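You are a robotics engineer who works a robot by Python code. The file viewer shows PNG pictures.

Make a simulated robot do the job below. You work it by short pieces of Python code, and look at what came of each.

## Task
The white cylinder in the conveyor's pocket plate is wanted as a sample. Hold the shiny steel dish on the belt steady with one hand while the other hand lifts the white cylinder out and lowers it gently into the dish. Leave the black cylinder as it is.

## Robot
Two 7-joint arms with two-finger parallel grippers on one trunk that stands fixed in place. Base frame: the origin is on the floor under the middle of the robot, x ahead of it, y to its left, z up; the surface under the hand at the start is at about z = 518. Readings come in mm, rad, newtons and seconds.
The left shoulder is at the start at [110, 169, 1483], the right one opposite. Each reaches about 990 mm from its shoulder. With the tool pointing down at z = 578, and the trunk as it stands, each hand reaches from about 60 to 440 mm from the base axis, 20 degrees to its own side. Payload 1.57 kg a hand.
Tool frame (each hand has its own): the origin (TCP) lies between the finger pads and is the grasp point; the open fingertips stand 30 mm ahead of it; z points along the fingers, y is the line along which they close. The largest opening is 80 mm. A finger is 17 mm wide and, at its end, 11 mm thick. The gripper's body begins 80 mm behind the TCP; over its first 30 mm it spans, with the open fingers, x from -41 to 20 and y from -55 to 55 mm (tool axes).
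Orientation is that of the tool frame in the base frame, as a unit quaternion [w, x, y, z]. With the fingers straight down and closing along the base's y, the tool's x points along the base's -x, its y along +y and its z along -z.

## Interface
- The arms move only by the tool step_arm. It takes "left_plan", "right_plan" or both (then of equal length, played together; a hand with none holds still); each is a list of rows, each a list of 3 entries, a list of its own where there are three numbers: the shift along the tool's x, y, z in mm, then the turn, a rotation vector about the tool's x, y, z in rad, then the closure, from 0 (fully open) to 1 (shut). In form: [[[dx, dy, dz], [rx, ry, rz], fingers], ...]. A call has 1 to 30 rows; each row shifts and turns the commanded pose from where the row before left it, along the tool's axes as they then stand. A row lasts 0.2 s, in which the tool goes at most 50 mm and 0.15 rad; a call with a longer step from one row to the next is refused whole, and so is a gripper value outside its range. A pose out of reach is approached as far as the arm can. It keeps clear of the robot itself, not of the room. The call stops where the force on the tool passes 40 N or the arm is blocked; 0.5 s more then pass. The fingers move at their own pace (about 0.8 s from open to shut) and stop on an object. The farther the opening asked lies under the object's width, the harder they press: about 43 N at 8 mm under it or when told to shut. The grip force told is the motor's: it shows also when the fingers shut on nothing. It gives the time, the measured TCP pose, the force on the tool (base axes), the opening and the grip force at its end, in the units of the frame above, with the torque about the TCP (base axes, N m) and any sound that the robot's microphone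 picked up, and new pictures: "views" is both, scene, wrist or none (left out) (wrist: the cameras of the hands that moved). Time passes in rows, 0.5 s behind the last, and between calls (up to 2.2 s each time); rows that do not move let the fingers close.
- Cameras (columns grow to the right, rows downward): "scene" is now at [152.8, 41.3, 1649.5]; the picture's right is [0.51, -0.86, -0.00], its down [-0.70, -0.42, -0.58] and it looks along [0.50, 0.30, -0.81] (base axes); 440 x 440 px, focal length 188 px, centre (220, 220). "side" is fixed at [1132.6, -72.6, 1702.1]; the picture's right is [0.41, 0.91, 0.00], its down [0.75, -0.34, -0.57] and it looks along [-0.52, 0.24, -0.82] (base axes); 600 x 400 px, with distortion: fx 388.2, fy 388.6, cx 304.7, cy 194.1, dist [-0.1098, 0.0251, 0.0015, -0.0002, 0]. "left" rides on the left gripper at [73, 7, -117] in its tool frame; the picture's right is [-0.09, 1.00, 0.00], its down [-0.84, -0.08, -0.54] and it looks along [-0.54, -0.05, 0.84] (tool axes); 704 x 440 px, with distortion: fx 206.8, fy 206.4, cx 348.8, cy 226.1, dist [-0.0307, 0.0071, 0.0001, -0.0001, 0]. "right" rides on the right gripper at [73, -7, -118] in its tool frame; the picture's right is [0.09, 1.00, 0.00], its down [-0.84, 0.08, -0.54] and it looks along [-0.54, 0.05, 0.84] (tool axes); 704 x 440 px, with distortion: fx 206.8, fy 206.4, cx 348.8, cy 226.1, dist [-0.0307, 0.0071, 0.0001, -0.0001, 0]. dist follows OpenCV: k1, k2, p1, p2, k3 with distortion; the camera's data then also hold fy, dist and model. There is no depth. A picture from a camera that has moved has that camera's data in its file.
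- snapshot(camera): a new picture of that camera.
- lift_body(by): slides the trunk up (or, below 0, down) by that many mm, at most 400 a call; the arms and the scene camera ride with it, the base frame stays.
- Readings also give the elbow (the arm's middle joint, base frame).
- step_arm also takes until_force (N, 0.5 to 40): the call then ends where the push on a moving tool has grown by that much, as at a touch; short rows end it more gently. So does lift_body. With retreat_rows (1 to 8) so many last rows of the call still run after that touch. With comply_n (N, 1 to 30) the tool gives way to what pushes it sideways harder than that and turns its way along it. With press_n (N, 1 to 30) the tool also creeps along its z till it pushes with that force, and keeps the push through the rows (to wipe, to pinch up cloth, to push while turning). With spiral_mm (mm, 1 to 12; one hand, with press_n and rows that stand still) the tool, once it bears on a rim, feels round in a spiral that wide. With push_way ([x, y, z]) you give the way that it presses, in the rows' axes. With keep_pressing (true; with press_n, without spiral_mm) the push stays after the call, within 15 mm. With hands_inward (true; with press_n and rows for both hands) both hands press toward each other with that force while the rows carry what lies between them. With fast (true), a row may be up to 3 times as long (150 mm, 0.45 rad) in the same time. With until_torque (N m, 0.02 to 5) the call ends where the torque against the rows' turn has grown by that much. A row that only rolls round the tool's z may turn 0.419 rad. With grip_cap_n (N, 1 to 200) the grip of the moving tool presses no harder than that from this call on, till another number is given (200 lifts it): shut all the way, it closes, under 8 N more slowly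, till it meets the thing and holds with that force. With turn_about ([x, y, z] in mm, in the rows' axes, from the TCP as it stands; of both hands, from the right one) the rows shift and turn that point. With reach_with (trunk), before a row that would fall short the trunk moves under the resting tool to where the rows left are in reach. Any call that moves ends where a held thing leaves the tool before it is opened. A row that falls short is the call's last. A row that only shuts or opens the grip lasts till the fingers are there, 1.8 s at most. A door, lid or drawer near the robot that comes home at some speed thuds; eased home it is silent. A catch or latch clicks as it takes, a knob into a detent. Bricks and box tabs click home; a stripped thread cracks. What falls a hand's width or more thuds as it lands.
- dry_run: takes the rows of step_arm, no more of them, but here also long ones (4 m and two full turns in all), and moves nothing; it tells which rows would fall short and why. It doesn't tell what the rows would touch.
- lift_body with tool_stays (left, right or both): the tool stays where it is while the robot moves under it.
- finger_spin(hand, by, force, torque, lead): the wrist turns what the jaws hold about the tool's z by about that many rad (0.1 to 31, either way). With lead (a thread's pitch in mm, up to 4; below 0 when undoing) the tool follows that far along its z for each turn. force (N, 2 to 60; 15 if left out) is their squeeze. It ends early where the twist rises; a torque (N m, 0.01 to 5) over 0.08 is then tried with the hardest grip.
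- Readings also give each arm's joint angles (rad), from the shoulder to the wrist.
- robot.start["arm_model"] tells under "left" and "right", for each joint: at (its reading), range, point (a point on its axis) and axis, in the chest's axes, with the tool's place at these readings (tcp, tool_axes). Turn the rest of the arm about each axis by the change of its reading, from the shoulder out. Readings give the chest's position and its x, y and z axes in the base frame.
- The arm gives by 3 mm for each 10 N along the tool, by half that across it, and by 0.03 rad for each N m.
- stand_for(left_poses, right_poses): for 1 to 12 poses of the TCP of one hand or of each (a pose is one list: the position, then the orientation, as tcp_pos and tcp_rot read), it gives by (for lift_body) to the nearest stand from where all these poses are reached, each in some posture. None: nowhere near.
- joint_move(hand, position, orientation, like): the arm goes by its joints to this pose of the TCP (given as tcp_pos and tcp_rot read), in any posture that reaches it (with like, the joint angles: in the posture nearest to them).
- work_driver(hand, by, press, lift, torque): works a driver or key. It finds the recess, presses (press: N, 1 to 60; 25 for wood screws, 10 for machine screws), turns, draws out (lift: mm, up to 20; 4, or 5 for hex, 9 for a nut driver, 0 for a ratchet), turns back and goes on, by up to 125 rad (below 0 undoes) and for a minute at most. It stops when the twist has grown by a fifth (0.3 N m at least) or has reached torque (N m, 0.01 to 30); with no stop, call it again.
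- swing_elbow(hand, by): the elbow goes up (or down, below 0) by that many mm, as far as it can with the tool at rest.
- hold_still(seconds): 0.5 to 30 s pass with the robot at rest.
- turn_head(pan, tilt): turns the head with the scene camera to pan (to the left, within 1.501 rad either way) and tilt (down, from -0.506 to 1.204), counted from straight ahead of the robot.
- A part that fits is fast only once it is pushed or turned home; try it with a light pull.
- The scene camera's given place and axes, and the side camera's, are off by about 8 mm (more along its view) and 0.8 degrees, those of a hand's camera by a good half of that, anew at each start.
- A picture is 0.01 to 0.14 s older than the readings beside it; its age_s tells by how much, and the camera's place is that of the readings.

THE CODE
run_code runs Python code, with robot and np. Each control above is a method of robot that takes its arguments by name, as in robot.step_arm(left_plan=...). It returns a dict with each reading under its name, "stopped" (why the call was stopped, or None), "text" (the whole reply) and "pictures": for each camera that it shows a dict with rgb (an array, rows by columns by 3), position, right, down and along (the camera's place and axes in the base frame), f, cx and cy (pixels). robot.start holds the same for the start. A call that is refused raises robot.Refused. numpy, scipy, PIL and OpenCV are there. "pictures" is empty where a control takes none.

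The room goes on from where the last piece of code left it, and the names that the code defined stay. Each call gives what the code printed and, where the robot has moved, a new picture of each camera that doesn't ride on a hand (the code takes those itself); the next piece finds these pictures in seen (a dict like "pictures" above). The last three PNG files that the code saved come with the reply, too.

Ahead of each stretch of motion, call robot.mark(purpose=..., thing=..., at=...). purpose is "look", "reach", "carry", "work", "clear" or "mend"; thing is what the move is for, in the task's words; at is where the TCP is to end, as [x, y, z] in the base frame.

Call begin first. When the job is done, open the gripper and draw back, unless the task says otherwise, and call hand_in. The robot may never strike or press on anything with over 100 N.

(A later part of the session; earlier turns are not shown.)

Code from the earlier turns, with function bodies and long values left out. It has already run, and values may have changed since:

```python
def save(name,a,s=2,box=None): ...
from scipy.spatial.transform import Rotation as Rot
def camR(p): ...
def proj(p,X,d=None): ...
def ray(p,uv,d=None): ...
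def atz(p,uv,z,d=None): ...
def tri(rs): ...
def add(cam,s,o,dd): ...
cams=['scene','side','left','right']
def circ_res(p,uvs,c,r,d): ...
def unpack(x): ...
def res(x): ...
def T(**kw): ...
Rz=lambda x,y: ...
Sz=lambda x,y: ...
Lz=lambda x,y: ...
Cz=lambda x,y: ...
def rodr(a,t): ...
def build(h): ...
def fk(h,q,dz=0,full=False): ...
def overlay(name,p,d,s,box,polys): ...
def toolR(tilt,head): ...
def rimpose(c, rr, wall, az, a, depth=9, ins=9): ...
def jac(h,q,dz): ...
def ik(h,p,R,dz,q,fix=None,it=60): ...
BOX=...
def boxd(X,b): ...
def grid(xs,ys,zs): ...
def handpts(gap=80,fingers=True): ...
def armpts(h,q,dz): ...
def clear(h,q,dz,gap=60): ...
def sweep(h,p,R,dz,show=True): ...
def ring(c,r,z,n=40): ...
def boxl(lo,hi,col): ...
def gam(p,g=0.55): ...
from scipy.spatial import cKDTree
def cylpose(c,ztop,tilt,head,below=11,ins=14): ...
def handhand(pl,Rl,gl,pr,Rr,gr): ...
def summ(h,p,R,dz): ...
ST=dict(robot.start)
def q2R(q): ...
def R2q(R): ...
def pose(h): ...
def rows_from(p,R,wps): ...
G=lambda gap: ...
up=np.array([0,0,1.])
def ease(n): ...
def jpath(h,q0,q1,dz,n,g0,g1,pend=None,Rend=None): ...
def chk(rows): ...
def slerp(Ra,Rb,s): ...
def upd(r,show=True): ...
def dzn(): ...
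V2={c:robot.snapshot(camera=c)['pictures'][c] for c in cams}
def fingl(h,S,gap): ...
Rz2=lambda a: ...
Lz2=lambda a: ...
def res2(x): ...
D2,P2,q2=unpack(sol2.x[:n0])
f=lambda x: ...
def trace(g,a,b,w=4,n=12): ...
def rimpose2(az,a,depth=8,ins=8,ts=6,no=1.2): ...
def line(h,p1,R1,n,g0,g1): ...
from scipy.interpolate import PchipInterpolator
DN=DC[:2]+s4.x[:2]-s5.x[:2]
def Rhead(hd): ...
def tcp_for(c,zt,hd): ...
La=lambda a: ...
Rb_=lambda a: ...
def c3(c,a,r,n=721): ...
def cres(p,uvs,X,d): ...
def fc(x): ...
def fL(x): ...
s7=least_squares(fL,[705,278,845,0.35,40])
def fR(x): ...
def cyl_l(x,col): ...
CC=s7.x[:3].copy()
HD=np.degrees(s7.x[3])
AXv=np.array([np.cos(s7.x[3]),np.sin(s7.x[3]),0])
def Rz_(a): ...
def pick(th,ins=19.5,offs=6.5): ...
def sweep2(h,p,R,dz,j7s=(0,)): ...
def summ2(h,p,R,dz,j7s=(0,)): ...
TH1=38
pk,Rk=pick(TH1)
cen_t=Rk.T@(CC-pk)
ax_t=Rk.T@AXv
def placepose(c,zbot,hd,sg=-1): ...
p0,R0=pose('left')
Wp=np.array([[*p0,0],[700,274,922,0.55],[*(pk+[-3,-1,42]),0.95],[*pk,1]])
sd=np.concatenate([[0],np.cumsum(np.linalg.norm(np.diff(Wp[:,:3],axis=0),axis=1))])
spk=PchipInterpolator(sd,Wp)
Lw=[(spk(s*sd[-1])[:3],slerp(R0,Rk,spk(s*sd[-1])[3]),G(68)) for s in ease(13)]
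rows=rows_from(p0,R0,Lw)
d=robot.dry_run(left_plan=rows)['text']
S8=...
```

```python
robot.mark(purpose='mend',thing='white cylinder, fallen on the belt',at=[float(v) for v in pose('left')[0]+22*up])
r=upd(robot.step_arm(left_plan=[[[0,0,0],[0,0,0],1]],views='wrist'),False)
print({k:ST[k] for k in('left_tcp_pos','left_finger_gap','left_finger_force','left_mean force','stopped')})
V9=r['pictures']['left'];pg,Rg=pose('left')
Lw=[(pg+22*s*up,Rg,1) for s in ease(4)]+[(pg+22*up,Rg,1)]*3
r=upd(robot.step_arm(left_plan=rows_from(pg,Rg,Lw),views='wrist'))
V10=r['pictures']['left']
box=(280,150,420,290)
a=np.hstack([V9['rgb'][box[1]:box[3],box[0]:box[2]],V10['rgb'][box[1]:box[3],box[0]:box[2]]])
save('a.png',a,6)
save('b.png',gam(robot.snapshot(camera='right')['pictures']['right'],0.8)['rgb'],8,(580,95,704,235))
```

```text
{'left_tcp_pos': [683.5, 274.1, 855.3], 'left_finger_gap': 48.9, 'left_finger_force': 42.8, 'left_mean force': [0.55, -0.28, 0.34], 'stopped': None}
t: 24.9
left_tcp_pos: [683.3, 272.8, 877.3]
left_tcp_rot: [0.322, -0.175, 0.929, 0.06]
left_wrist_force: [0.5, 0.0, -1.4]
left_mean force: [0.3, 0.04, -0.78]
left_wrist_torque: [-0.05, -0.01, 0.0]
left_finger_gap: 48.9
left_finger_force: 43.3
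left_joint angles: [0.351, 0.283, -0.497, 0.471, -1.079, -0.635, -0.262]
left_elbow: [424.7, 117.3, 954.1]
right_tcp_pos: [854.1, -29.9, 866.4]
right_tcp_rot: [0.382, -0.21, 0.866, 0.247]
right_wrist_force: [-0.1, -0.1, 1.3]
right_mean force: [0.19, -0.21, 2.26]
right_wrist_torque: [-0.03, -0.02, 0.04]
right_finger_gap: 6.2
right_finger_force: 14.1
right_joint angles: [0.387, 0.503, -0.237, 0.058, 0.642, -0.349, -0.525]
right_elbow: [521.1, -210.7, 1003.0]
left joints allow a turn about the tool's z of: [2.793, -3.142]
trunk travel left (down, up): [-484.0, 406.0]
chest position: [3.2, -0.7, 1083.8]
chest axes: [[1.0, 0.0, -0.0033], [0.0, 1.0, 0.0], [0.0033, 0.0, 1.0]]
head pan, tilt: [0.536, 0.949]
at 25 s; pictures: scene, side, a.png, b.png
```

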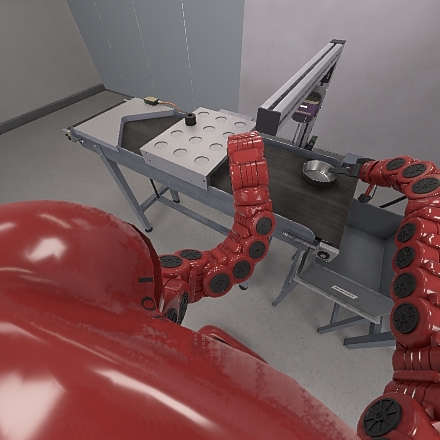

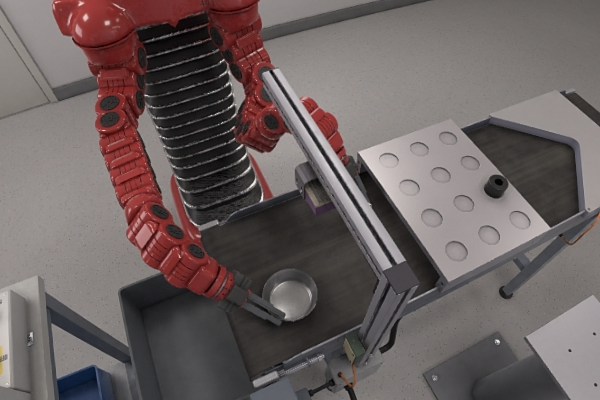

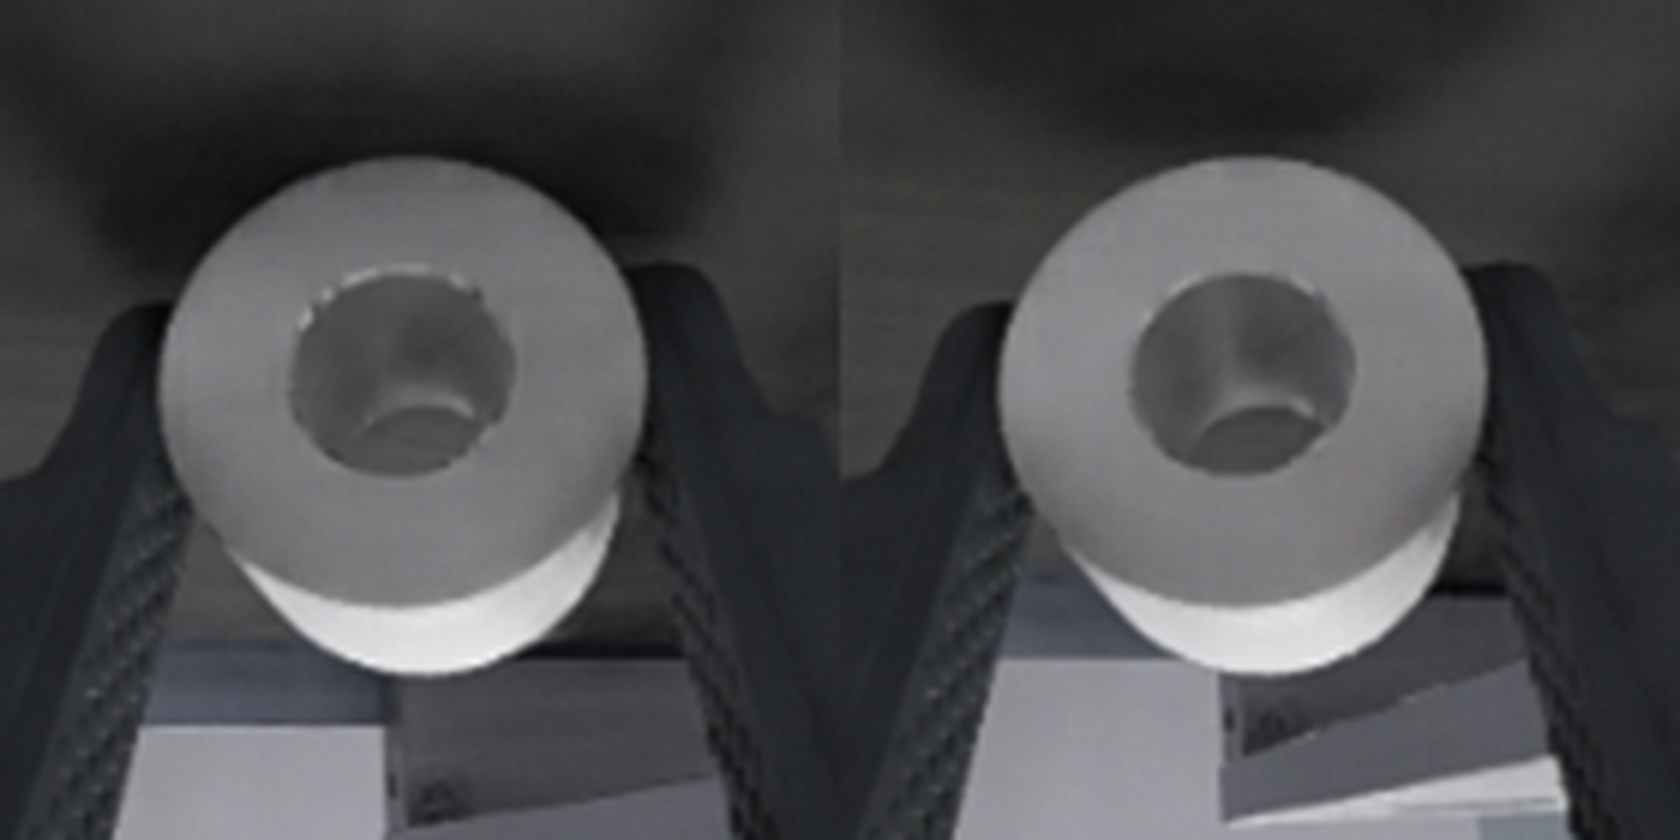

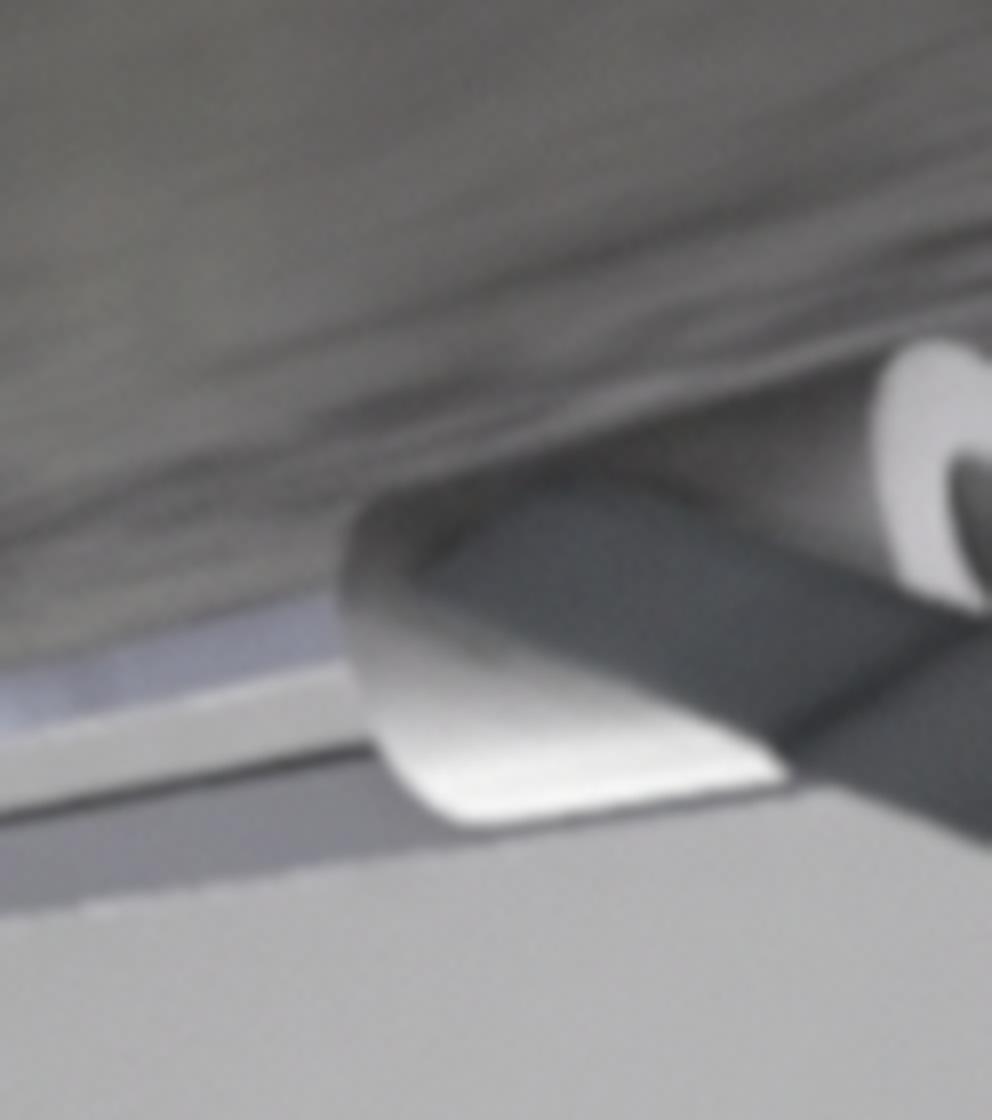

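```python
pg,Rg=np.array(S8['left_tcp_pos']),q2R(S8['left_tcp_rot'])
cen_t=Rg.T@(CC-pg);cen_t[1]=0;ax_t=Rg.T@AXv;ax_t[1]=0;ax_t/=np.linalg.norm(ax_t)
TH2=np.degrees(np.arccos(ax_t[2]));print(cen_t.round(1),ax_t.round(3),TH2)
u_=np.array([0,1.,0]);v_=np.cross(ax_t,u_)
CYL=np.array([cen_t+s*ax_t+25*(np.cos(t)*u_+np.sin(t)*v_) for s in(-20,-10,0,10,20) for t in np.linspace(0,2*np.pi,24,endpoint=False)])
def dishpts(c):
    return np.vstack([ring(c,61.7-(861-z)*0.27,z,90) for z in np.arange(861,822,-3)])
DT=cKDTree(dishpts(DN))
def ringd(X):
    d=np.stack([np.linalg.norm(X[:,:2]-[735,137],axis=1)-31,1066-X[:,2]],1);return np.linalg.norm(np.maximum(d,0),axis=1)+np.minimum(d.max(1),0)
def clear2(q,dz):
    X,tcp,Rt=armpts('left',q,dz);H=handpts(50,False)@Rt.T+tcp
    c={k:int(min(boxd(X,BOX[k]).min()-38,boxd(H,BOX[k]).min())) for k in('beam','scan','rail','plate','belt')};c['ring']=int(min(ringd(X).min()-38,ringd(H).min()));return c
def placepose(c,zbot,hd):
    R=toolR(TH2,hd)@Rz_(np.pi);return np.array([c[0],c[1],zbot+20])-R@cen_t,R
HD2=-17
TG=DN+[-1,1]
pa,Ra=placepose(TG,872,HD2);pd,Rd=placepose(TG,823,HD2);print(pa.round(1),pd.round(1))
p0,R0=pose('left')
th0=np.degrees(np.arccos(-R0[2,2]));hd0=np.degrees(np.arctan2(R0[1,2],R0[0,2]))
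E0=Rot.from_matrix(toolR(th0,hd0).T@R0).as_rotvec()
N=30;uu=np.linspace(0,1,N+1)[1:]
spp=PchipInterpolator([0,0.12,0.3,0.5,0.68,0.84,1.0],np.array([p0,[685,260,884],[692,212,890],[703,148,895],[726,88,902],[780,43,pa[2]],pa]))
def trap(u,a=0.15):
    u=np.clip(u,0,1);v=1/(1-a)
    return np.where(u<a,v*u*u/(2*a),np.where(u>1-a,1-v*(1-u)**2/(2*a),v*(u-a/2)))
Lw=[]
for u in uu:
    s=float(trap(u/0.84,0.14));ue=float(trap(u,0.1))
    Lw.append((spp(ue),toolR(th0+(TH2-th0)*s,hd0+(HD2-hd0)*s)@Rot.from_rotvec(E0*(1-s)).as_matrix()@Rz_(-np.pi*s),1))
rows=rows_from(p0,R0,Lw);print(chk(rows));print(robot.dry_run(left_plan=rows)['text'])
q=np.array(ST['left_joint angles'])
for i,(p,R,_) in enumerate(Lw+[(pd,Rd,1)]):
    q,e=ik('left',p,R,dzn(),q)
    if i%2==1 or i>=22:
        X=np.vstack([CYL,handpts(50)])@R.T+p
        print(i,p.round(0),q.round(2),round(e,1),clear2(q,dzn()),'low',int(X[:,2].min()-822),'dish',int(DT.query(X)[0].min()),'hand',handhand(p,R,50,*pose('right'),6)[0])
```

```text
[-5.1  0.  15.2] [-0.784  0.     0.62 ] 51.65629718808756
[818.   29.3 905.5] [818.   29.3 856.5]
(np.float64(18.2), np.float64(0.128))
every row is in reach
1 [683. 271. 879.] [ 0.36  0.28 -0.5   0.47 -1.07 -0.63 -0.19] 0.1 {'beam': 42, 'scan': 96, 'rail': 50, 'plate': 56, 'belt': 81, 'ring': 94} low 23 dish 184 hand 264.4
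3 [684. 264. 883.] [ 0.36  0.28 -0.52  0.47 -1.07 -0.63 -0.  ] 0.0 {'beam': 40, 'scan': 92, 'rail': 50, 'plate': 61, 'belt': 80, 'ring': 92} low 25 dish 175 hand 258.4
5 [686. 251. 886.] [ 0.35  0.27 -0.55  0.48 -1.08 -0.62  0.23] 0.0 {'beam': 39, 'scan': 90, 'rail': 53, 'plate': 63, 'belt': 83, 'ring': 93} low 23 dish 163 hand 251.2
7 [689. 230. 888.] [ 0.34  0.27 -0.57  0.48 -1.09 -0.61  0.48] 0.0 {'beam': 39, 'scan': 88, 'rail': 61, 'plate': 73, 'belt': 88, 'ring': 90} low 21 dish 146 hand 226.8
9 [693. 208. 890.] [ 0.32  0.26 -0.6   0.48 -1.1  -0.59  0.73] 0.0 {'beam': 39, 'scan': 86, 'rail': 62, 'plate': 94, 'belt': 86, 'ring': 84} low 21 dish 130 hand 203.2
11 [696. 185. 892.] [ 0.3   0.26 -0.63  0.48 -1.11 -0.58  0.99] 0.0 {'beam': 40, 'scan': 83, 'rail': 66, 'plate': 123, 'belt': 87, 'ring': 75} low 23 dish 114 hand 185.8
13 [700. 160. 894.] [ 0.27  0.25 -0.63  0.48 -1.08 -0.58  1.26] 0.0 {'beam': 42, 'scan': 78, 'rail': 61, 'plate': 153, 'belt': 83, 'ring': 69} low 24 dish 93 hand 173.8
15 [706. 136. 896.] [ 0.26  0.25 -0.63  0.48 -1.04 -0.57  1.54] 0.0 {'beam': 44, 'scan': 72, 'rail': 59, 'plate': 163, 'belt': 79, 'ring': 65} low 27 dish 74 hand 157.9
17 [715. 110. 899.] [ 0.26  0.25 -0.63  0.47 -0.98 -0.56  1.84] 0.0 {'beam': 46, 'scan': 52, 'rail': 65, 'plate': 173, 'belt': 80, 'ring': 61} low 33 dish 52 hand 132.9
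19 [727.  86. 902.] [ 0.29  0.26 -0.63  0.44 -0.9  -0.55  2.15] 0.0 {'beam': 51, 'scan': 35, 'rail': 76, 'plate': 187, 'belt': 84, 'ring': 48} low 38 dish 27 hand 97.9
21 [751.  62. 904.] [ 0.38  0.27 -0.63  0.39 -0.78 -0.53  2.52] 0.2 {'beam': 56, 'scan': 26, 'rail': 99, 'plate': 205, 'belt': 92, 'ring': 30} low 44 dish 7 hand 63.3
22 [765.  52. 905.] [ 0.43  0.28 -0.62  0.35 -0.7  -0.51  2.7 ] 0.1 {'beam': 58, 'scan': 25, 'rail': 108, 'plate': 214, 'belt': 97, 'ring': 24} low 47 dish 8 hand 49.9
23 [778.  44. 905.] [ 0.47  0.3  -0.6   0.33 -0.62 -0.5   2.83] 0.0 {'beam': 59, 'scan': 26, 'rail': 101, 'plate': 221, 'belt': 99, 'ring': 23} low 49 dish 10 hand 41.3
24 [788.  39. 905.] [ 0.49  0.32 -0.59  0.3  -0.56 -0.49  2.91] 0.0 {'beam': 60, 'scan': 27, 'rail': 97, 'plate': 217, 'belt': 100, 'ring': 23} low 49 dish 11 hand 36.3
25 [798.  35. 905.] [ 0.5   0.34 -0.57  0.28 -0.51 -0.47  2.96] 0.0 {'beam': 59, 'scan': 30, 'rail': 95, 'plate': 212, 'belt': 100, 'ring': 26} low 50 dish 18 hand 28.2
26 [806.  31. 905.] [ 0.49  0.35 -0.54  0.27 -0.46 -0.46  3.  ] 0.1 {'beam': 58, 'scan': 31, 'rail': 93, 'plate': 205, 'belt': 100, 'ring': 29} low 50 dish 26 hand 21.1
27 [813.  30. 905.] [ 0.4   0.36 -0.47  0.28 -0.39 -0.47  3.  ] 0.1 {'beam': 59, 'scan': 26, 'rail': 86, 'plate': 204, 'belt': 100, 'ring': 27} low 50 dish 31 hand 15.7
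28 [817.  29. 905.] [ 0.35  0.37 -0.43  0.28 -0.34 -0.48  3.  ] 0.1 {'beam': 59, 'scan': 24, 'rail': 83, 'plate': 202, 'belt': 100, 'ring': 24} low 50 dish 31 hand 13.8
29 [818.  29. 905.] [ 0.33  0.37 -0.42  0.28 -0.33 -0.48  3.  ] 0.2 {'beam': 59, 'scan': 23, 'rail': 82, 'plate': 202, 'belt': 100, 'ring': 23} low 50 dish 30 hand 13.2
30 [818.  29. 856.] [ 0.33  0.33 -0.41  0.28 -0.35 -0.44  2.96] 0.1 {'beam': 107, 'scan': 67, 'rail': 63, 'plate': 200, 'belt': 51, 'ring': 57} low 1 dish 9 hand 16.8
at 25 s; pictures: scene, side
```

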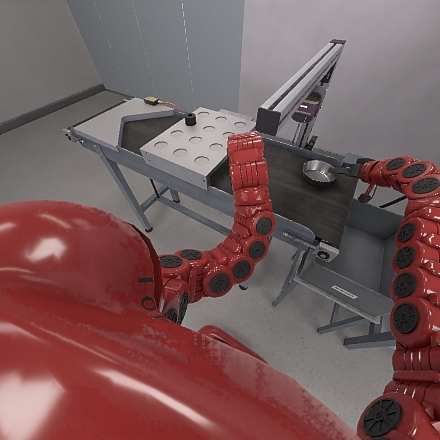

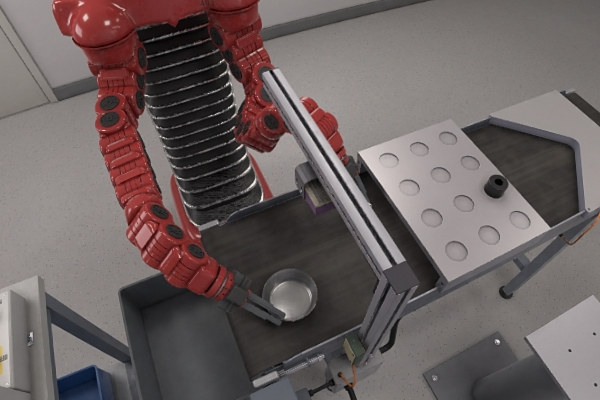

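```python
TG=DN+[-1,2]
pa,Ra=placepose(TG,873,HD2);pd,Rd=placepose(TG,823,HD2)
spp=PchipInterpolator([0,0.12,0.3,0.5,0.68,0.84,1.0],np.array([p0,[685,260,884],[692,212,890],[703,150,896],[724,92,904],[777,47,pa[2]],pa]))
Lw=[]
for u in uu:
    s=float(trap(u/0.76,0.13));ue=float(trap(u,0.1))
    Lw.append((spp(ue),toolR(th0+(TH2-th0)*s,hd0+(HD2-hd0)*s)@Rot.from_rotvec(E0*(1-s)).as_matrix()@Rz_(-np.pi*s),1))
rows=rows_from(p0,R0,Lw);print(chk(rows));d=robot.dry_run(left_plan=rows)['text'];print(d)
q=np.array(ST['left_joint angles']);worst={}
for i,(p,R,_) in enumerate(Lw):
    q,e=ik('left',p,R,dzn(),q);X=np.vstack([CYL,handpts(50)])@R.T+p
    c=clear2(q,dzn());c['dish']=int(DT.query(X)[0].min());c['hand']=int(handhand(p,R,50,*pose('right'),6)[0])
    for k in c:worst[k]=min(worst.get(k,999),c[k])
print(worst,[handhand(pd+z*up,Rd,50,*pose('right'),6)[0] for z in range(0,51,10)])
if d.startswith('every row') and chk(rows)[1]<0.15 and worst['dish']>=9 and min(worst['ring'],worst['scan'])>=18:
    robot.mark(purpose='carry',thing='white cylinder',at=[float(v) for v in pa])
    r=upd(robot.step_arm(left_plan=rows+[] ))
    V11={c:robot.snapshot(camera=c)['pictures'][c] for c in cams};S11=dict(ST)
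    print((pose('left')[0]-pa).round(1),Rot.from_matrix(pose('left')[1]@Ra.T).as_rotvec().round(3),clear2(np.array(ST['left_joint angles']),dzn()))
    p,R=pose('left');ct=p+R@cen_t;a_=R@ax_t;print('cyl centre',ct.round(1),a_.round(3))
    pl=[(ring(DN,61.7,861,80),'yellow'),(ring(ct-20*a_,25,(ct-20*a_)[2]),'cyan'),(ring(ct+20*a_,25,(ct+20*a_)[2]),'cyan')]
    overlay('a.png',gam(V11['left'],0.8),D2['left'],5,(220,120,480,350),pl)
    overlay('b.png',gam(V11['right'],0.7),D2['right'],4,(290,100,704,440),pl)
    overlay('c.png',V11['side'],D2['side'],6,(170,150,390,345),pl)
```

```text
(np.float64(17.8), np.float64(0.139))
every row is in reach
{'beam': 40, 'scan': 18, 'rail': 49, 'plate': 54, 'belt': 77, 'ring': 6, 'dish': 11, 'hand': 14} [np.float64(17.2), np.float64(11.8), np.float64(6.0), np.float64(8.8), np.float64(11.7), np.float64(14.5)]
at 25 s; pictures: scene, side
```

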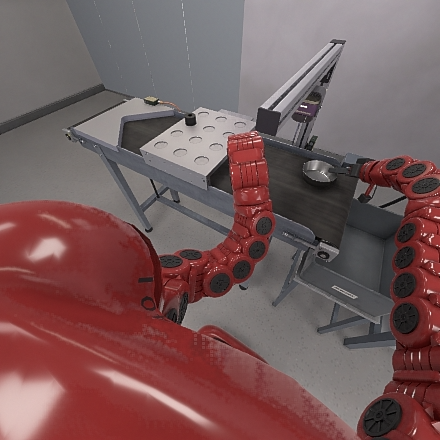

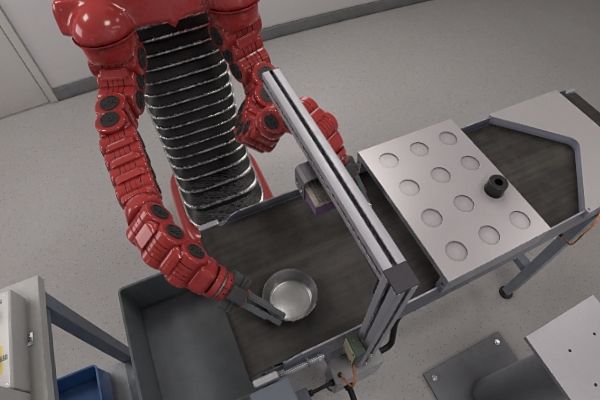

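```python
pa,Ra=placepose(DN+[-1,6],873,HD2);pd,Rd=placepose(DN+[-1,3],823,HD2)
def mk(wps,ts,ru):
    spp=PchipInterpolator(ts,np.array(wps));Lw=[]
    for u in uu:
        s=float(trap(u/ru,0.12));ue=float(trap(u,0.1))
        Lw.append((spp(ue),toolR(th0+(TH2-th0)*s,hd0+(HD2-hd0)*s)@Rot.from_rotvec(E0*(1-s)).as_matrix()@Rz_(-np.pi*s),1))
    return Lw
def ev(Lw):
    q=np.array(ST['left_joint angles']);worst={}
    for i,(p,R,g) in enumerate(Lw):
        gap=max(50,80*(1-g))
        q,e=ik('left',p,R,dzn(),q);X=np.vstack([CYL,handpts(gap)] if g==1 else [handpts(gap)])@R.T+p
        c=clear2(q,dzn());c['dish']=int(DT.query(X)[0].min());c['hand']=int(handhand(p,R,gap,*pose('right'),6)[0]);c['ik']=-round(e)
        for k in c:
            if c[k]<worst.get(k,(999,))[0]:worst[k]=(c[k],i)
    return worst
for via in ([[700,135,895],[708,72,903],[752,38,pa[2]]],[[698,130,895],[704,66,902],[748,34,pa[2]]]):
    Lw=mk([p0,[685,258,884],[692,205,890]]+via+[pa],[0,0.11,0.28,0.48,0.66,0.81,1.0],0.75)
    rows=rows_from(p0,R0,Lw);print(chk(rows),robot.dry_run(left_plan=rows)['text']);print(ev(Lw))
dn=[(pd+(pa-pd)*np.array([1,min(1,2.5*s)/max(s,1e-6),1])*s,Rd,1) for s in np.linspace(1,0,11)]
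print([(handhand(p,R,50,*pose('right'),6)[0],int(DT.query(handpts(50)@R.T+p)[0].min())) for p,R,_ in dn])
```

```text
(np.float64(15.9), np.float64(0.14)) every row is in reach
{'beam': (39, 5), 'scan': (22, 20), 'rail': (49, 1), 'plate': (55, 0), 'belt': (77, 14), 'ring': (20, 29), 'dish': (11, 21), 'hand': (17, 29), 'ik': (0, 0)}
(np.float64(15.8), np.float64(0.14)) every row is in reach
{'beam': (39, 5), 'scan': (23, 29), 'rail': (49, 1), 'plate': (55, 0), 'belt': (77, 14), 'ring': (20, 29), 'dish': (11, 21), 'hand': (17, 29), 'ik': (0, 0)}
[(np.float64(17.6), 28), (np.float64(15.7), 24), (np.float64(14.6), 22), (np.float64(13.1), 20), (np.float64(11.9), 19), (np.float64(10.6), 17), (np.float64(9.4), 15), (np.float64(10.2), 14), (np.float64(12.9), 12), (np.float64(14.8), 10), (np.float64(17.6), 7)]
at 25 s; pictures: scene, side
```

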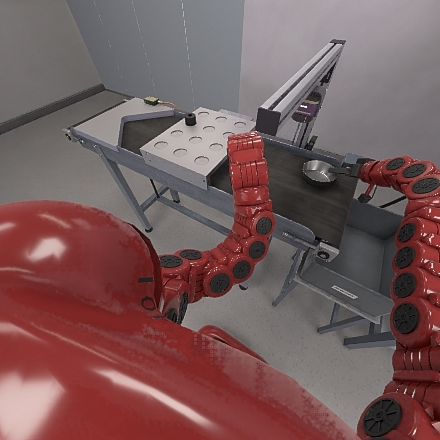

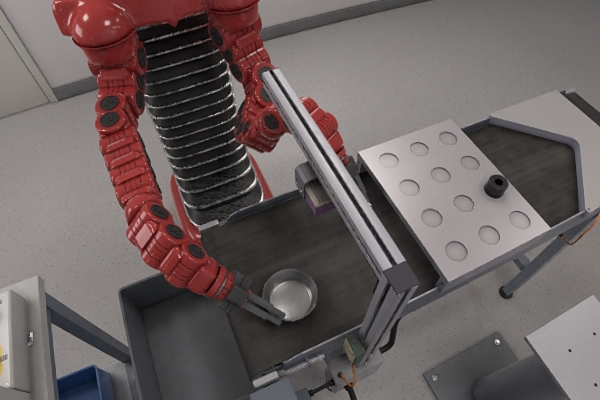

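```python
robot.mark(purpose='carry',thing='white cylinder',at=[float(v) for v in pa])
r=upd(robot.step_arm(left_plan=rows))
V11={c:robot.snapshot(camera=c)['pictures'][c] for c in cams};S11=dict(ST)
print((pose('left')[0]-pa).round(1),Rot.from_matrix(pose('left')[1]@Ra.T).as_rotvec().round(3),clear2(np.array(ST['left_joint angles']),dzn()))
p,R=pose('left');ct=p+R@cen_t;a_=R@ax_t;print('cyl centre',ct.round(1),a_.round(3))
pl=[(ring(DN,61.7,861,80),'yellow'),(c3(ct-20*a_,a_+[1e-4,0,0],25,60),'cyan'),(c3(ct+20*a_,a_+[1e-4,0,0],25,60),'cyan')]
overlay('a.png',gam(V11['left'],0.8),D2['left'],5,(220,120,480,350),pl)
overlay('b.png',gam(V11['right'],0.7),D2['right'],4,(290,100,704,440),pl)
overlay('c.png',V11['side'],D2['side'],6,(170,150,390,345),pl)
```

```text
t: 31.3
left_tcp_pos: [817.3, 36.7, 905.1]
left_tcp_rot: [0.064, 0.891, -0.133, 0.43]
left_wrist_force: [-0.3, -0.2, -1.2]
left_wrist_torque: [0.01, 0.03, 0.0]
left_finger_gap: 48.9
left_finger_force: 42.7
left_joint angles: [0.408, 0.368, -0.469, 0.278, -0.368, -0.476, 2.998]
left_elbow: [460.8, 115.0, 958.9]
right_tcp_pos: [854.1, -30.1, 866.4]
right_tcp_rot: [0.382, -0.21, 0.866, 0.247]
right_wrist_force: [-0.2, 0.0, 2.7]
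right_wrist_torque: [-0.04, 0.04, -0.02]
right_finger_gap: 6.2
right_finger_force: 14.2
right_joint angles: [0.393, 0.504, -0.241, 0.058, 0.641, -0.353, -0.515]
right_elbow: [522.5, -209.9, 1002.8]
left joints allow a turn about the tool's z of: [6.109, 0.0]
trunk travel left (down, up): [-484.0, 406.0]
chest position: [4.0, 0.2, 1080.3]
chest axes: [[1.0, 0.0, -0.0035], [0.0, 1.0, 0.0002], [0.0035, -0.0002, 1.0]]
head pan, tilt: [0.536, 0.949]
[-0.7  2.4 -1.4] [0.001 0.002 0.001] {'beam': 55, 'scan': 23, 'rail': 86, 'plate': 198, 'belt': 105, 'ring': 21}
cyl centre [825.6  34.2 891.6] [-0.002  0.001 -1.   ]
at 31 s; pictures: scene, side, a.png, b.png, c.png
```

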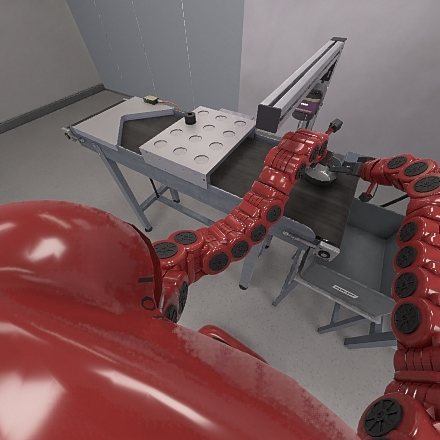

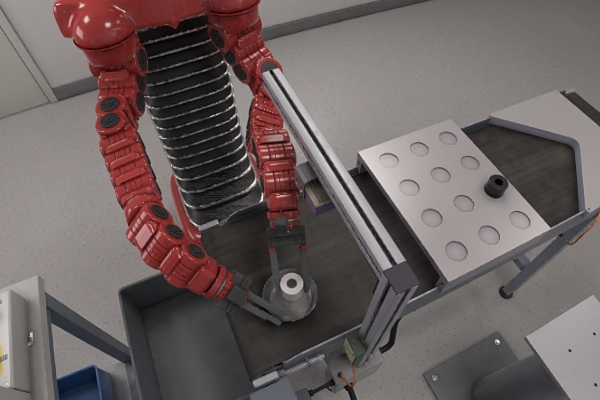

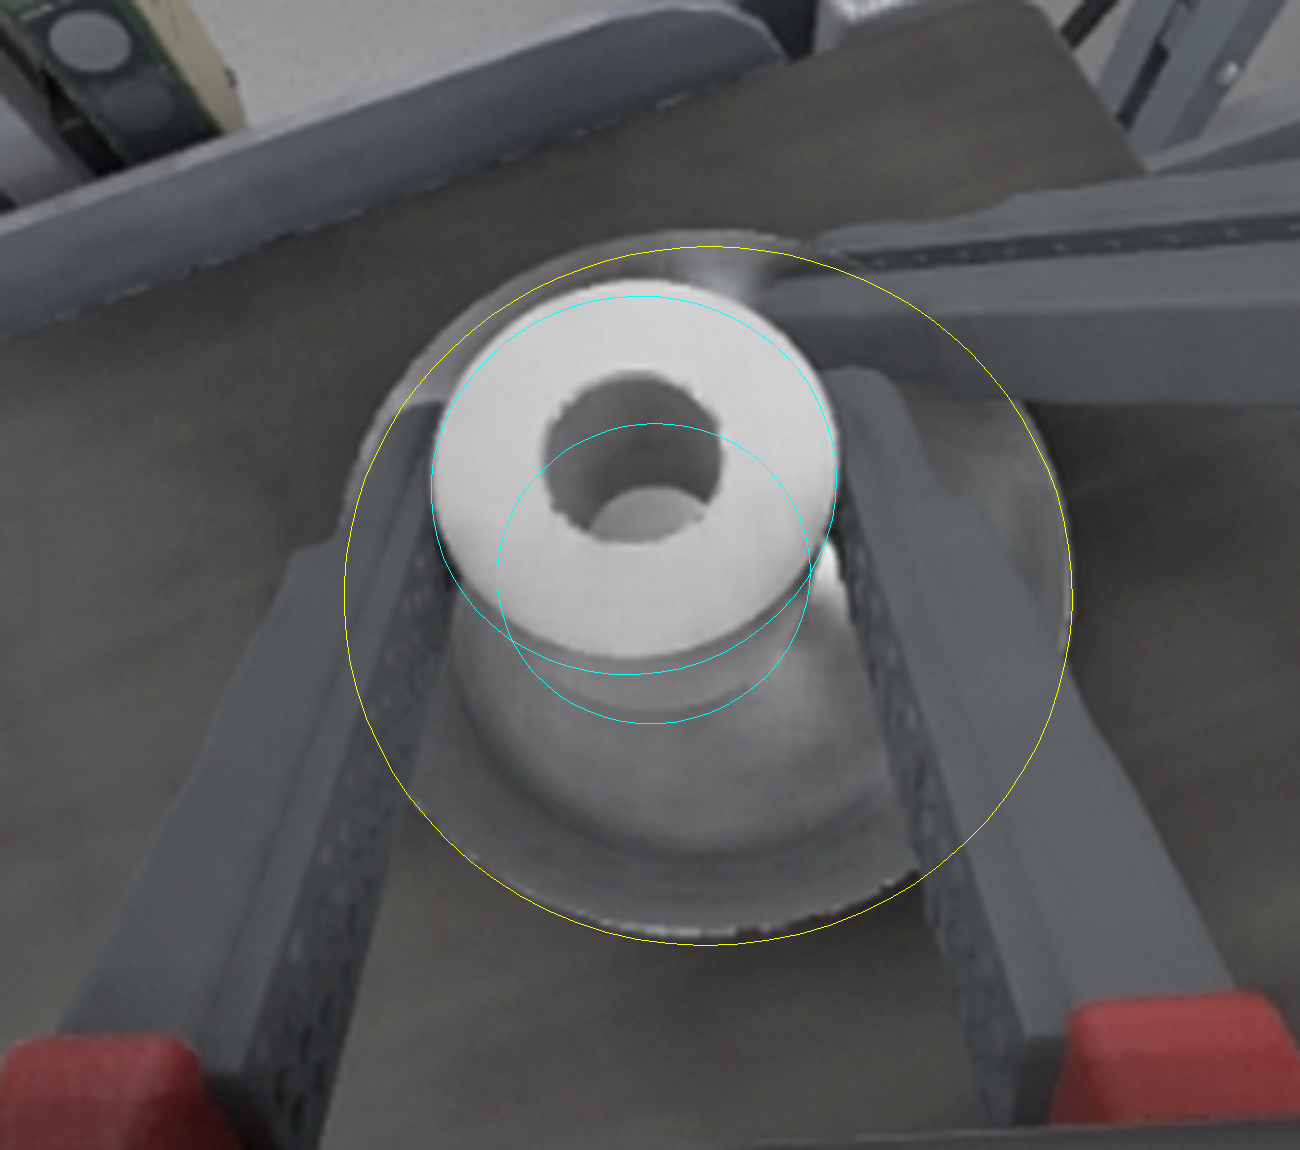

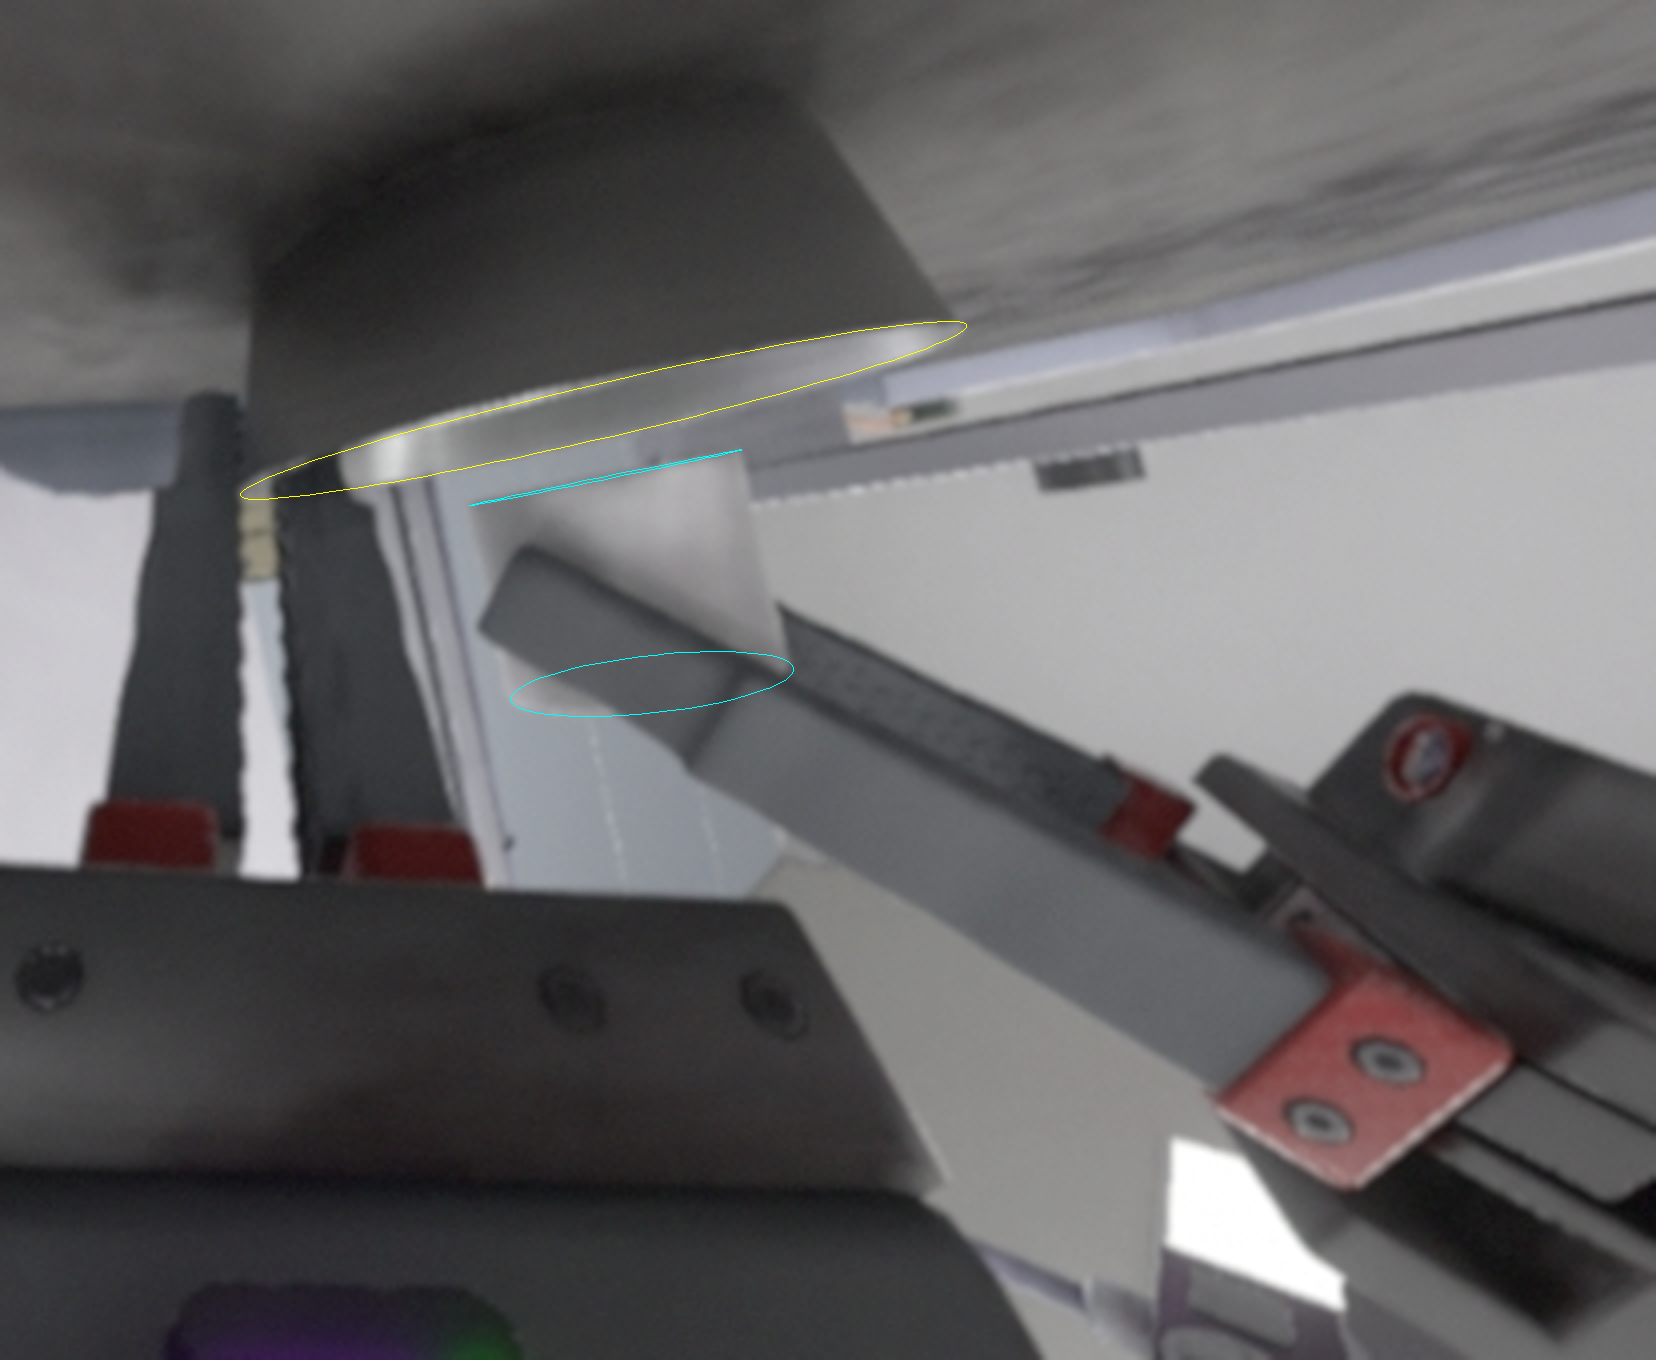

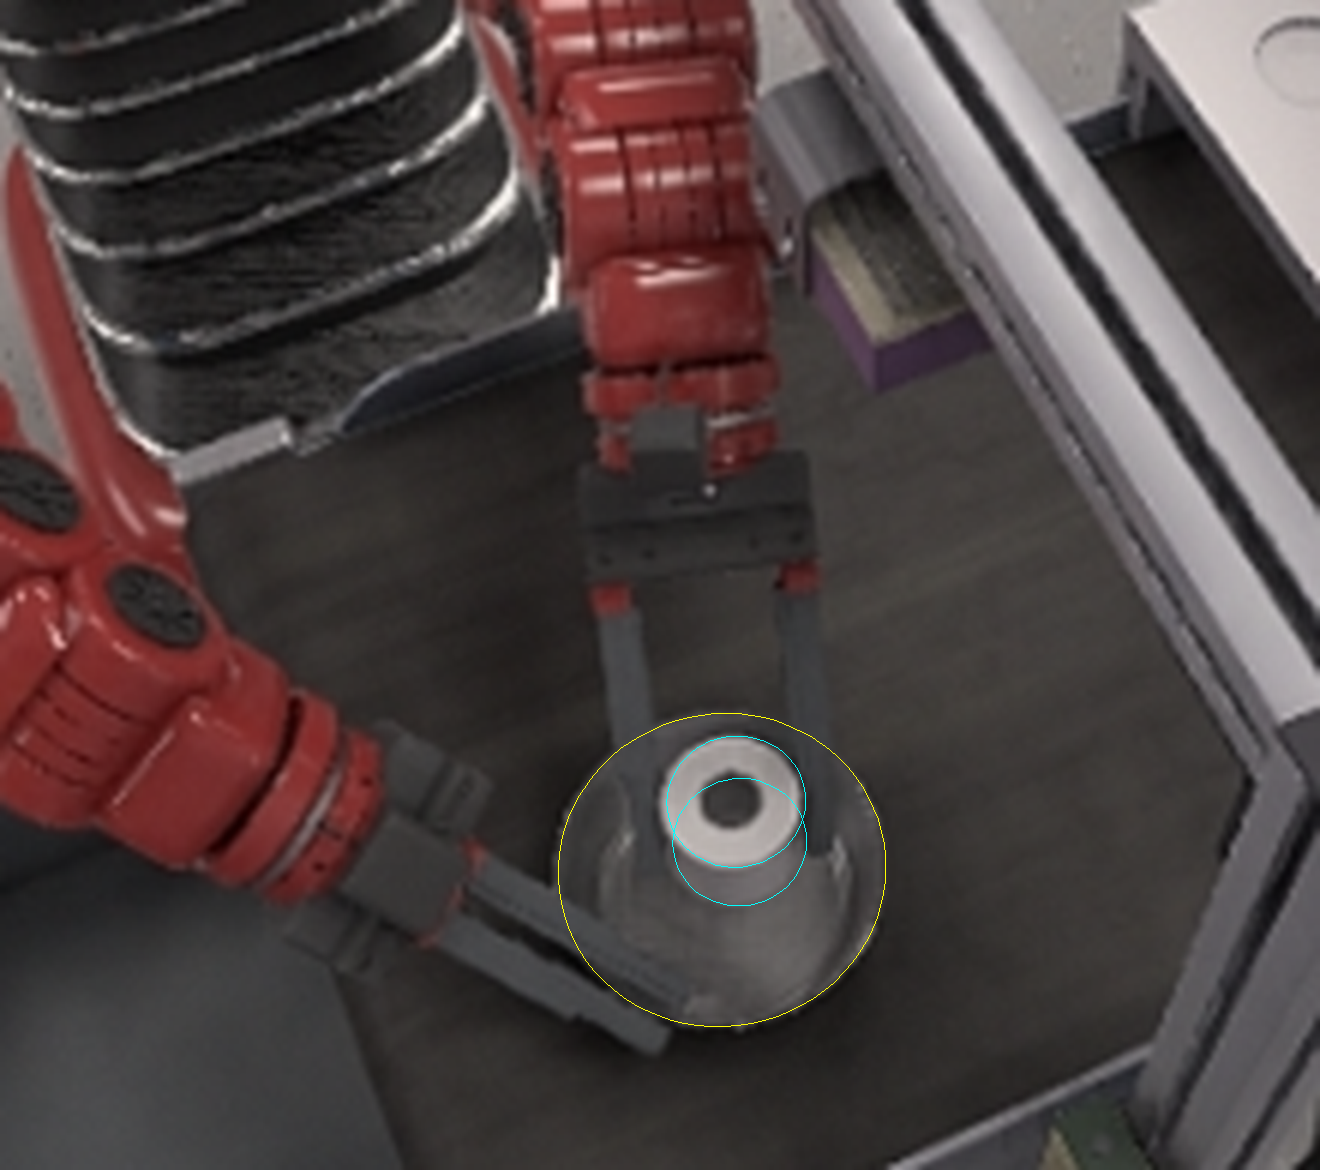

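```python
p0,R0=pose('left');print(pd)
zs=[47,43,38.5,34,29.5,25,20.5,16,12,9,6.5,4.5,3,1.5,0,-1.2,-2.4,-3.6,-4.8]
Lw=[]
for z in zs:
    f=np.clip(z/48.6,0,1)**0.6
    Lw.append((np.array([pd[0]+(p0[0]-pd[0])*f,pd[1]+(p0[1]-pd[1])*f,pd[2]+z]),R0,1))
rows=rows_from(p0,R0,Lw);d=robot.dry_run(left_plan=rows)['text'];print(d)
robot.mark(purpose='carry',thing='white cylinder, down into the dish',at=[float(v) for v in pd])
r=upd(robot.step_arm(left_plan=rows,until_force=3))
V12={c:robot.snapshot(camera=c)['pictures'][c] for c in cams};S12=dict(ST)
p,R=pose('left');ct=p+R@cen_t;a_=R@ax_t;print('cyl centre',ct.round(1),a_.round(3))
pl=[(ring(DN,61.7,861,80),'yellow'),(c3(ct-20*a_,a_+[1e-4,0,0],25,60),'cyan')]
overlay('a.png',gam(V12['left'],0.8),D2['left'],5,(220,100,480,330),pl)
overlay('b.png',gam(V12['right'],0.7),D2['right'],4,(290,100,704,400),pl)
overlay('c.png',V12['side'],D2['side'],9,(220,220,350,345),pl)
```

```text
[817.96936243  31.27078849 856.4709389 ]
every row is in reach
t: 35.1
left_tcp_pos: [818.7, 31.0, 858.2]
left_tcp_rot: [0.063, 0.89, -0.135, 0.431]
left_wrist_force: [1.3, 0.6, 1.9]
left_wrist_torque: [0.0, -0.07, 0.0]
left_finger_gap: 48.9
left_finger_force: 42.5
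left_joint angles: [0.38, 0.332, -0.457, 0.276, -0.396, -0.442, 2.96]
left_elbow: [454.1, 111.3, 929.6]
right_tcp_pos: [854.1, -29.8, 866.5]
right_tcp_rot: [0.382, -0.209, 0.866, 0.246]
right_wrist_force: [-0.3, 0.5, 1.9]
right_wrist_torque: [-0.09, 0.03, -0.02]
right_finger_gap: 6.2
right_finger_force: 14.6
right_joint angles: [0.391, 0.506, -0.239, 0.056, 0.641, -0.351, -0.515]
right_elbow: [522.5, -209.9, 1002.8]
left joints allow a turn about the tool's z of: [6.109, 0.0]
trunk travel left (down, up): [-479.0, 411.0]
chest position: [3.7, 0.2, 1080.3]
chest axes: [[1.0, 0.0, -0.0032], [0.0, 1.0, 0.0002], [0.0032, -0.0002, 1.0]]
head pan, tilt: [0.536, 0.949]
stopped in row 17 (left hand): the force on the tool changed by as much as was asked; the commanded pose now lies on the row's line, as far along as the tool got
cyl centre [827.1  28.5 844.7] [ 0.001  0.004 -1.   ]
at 35 s; pictures: scene, side, a.png, b.png, c.png
```

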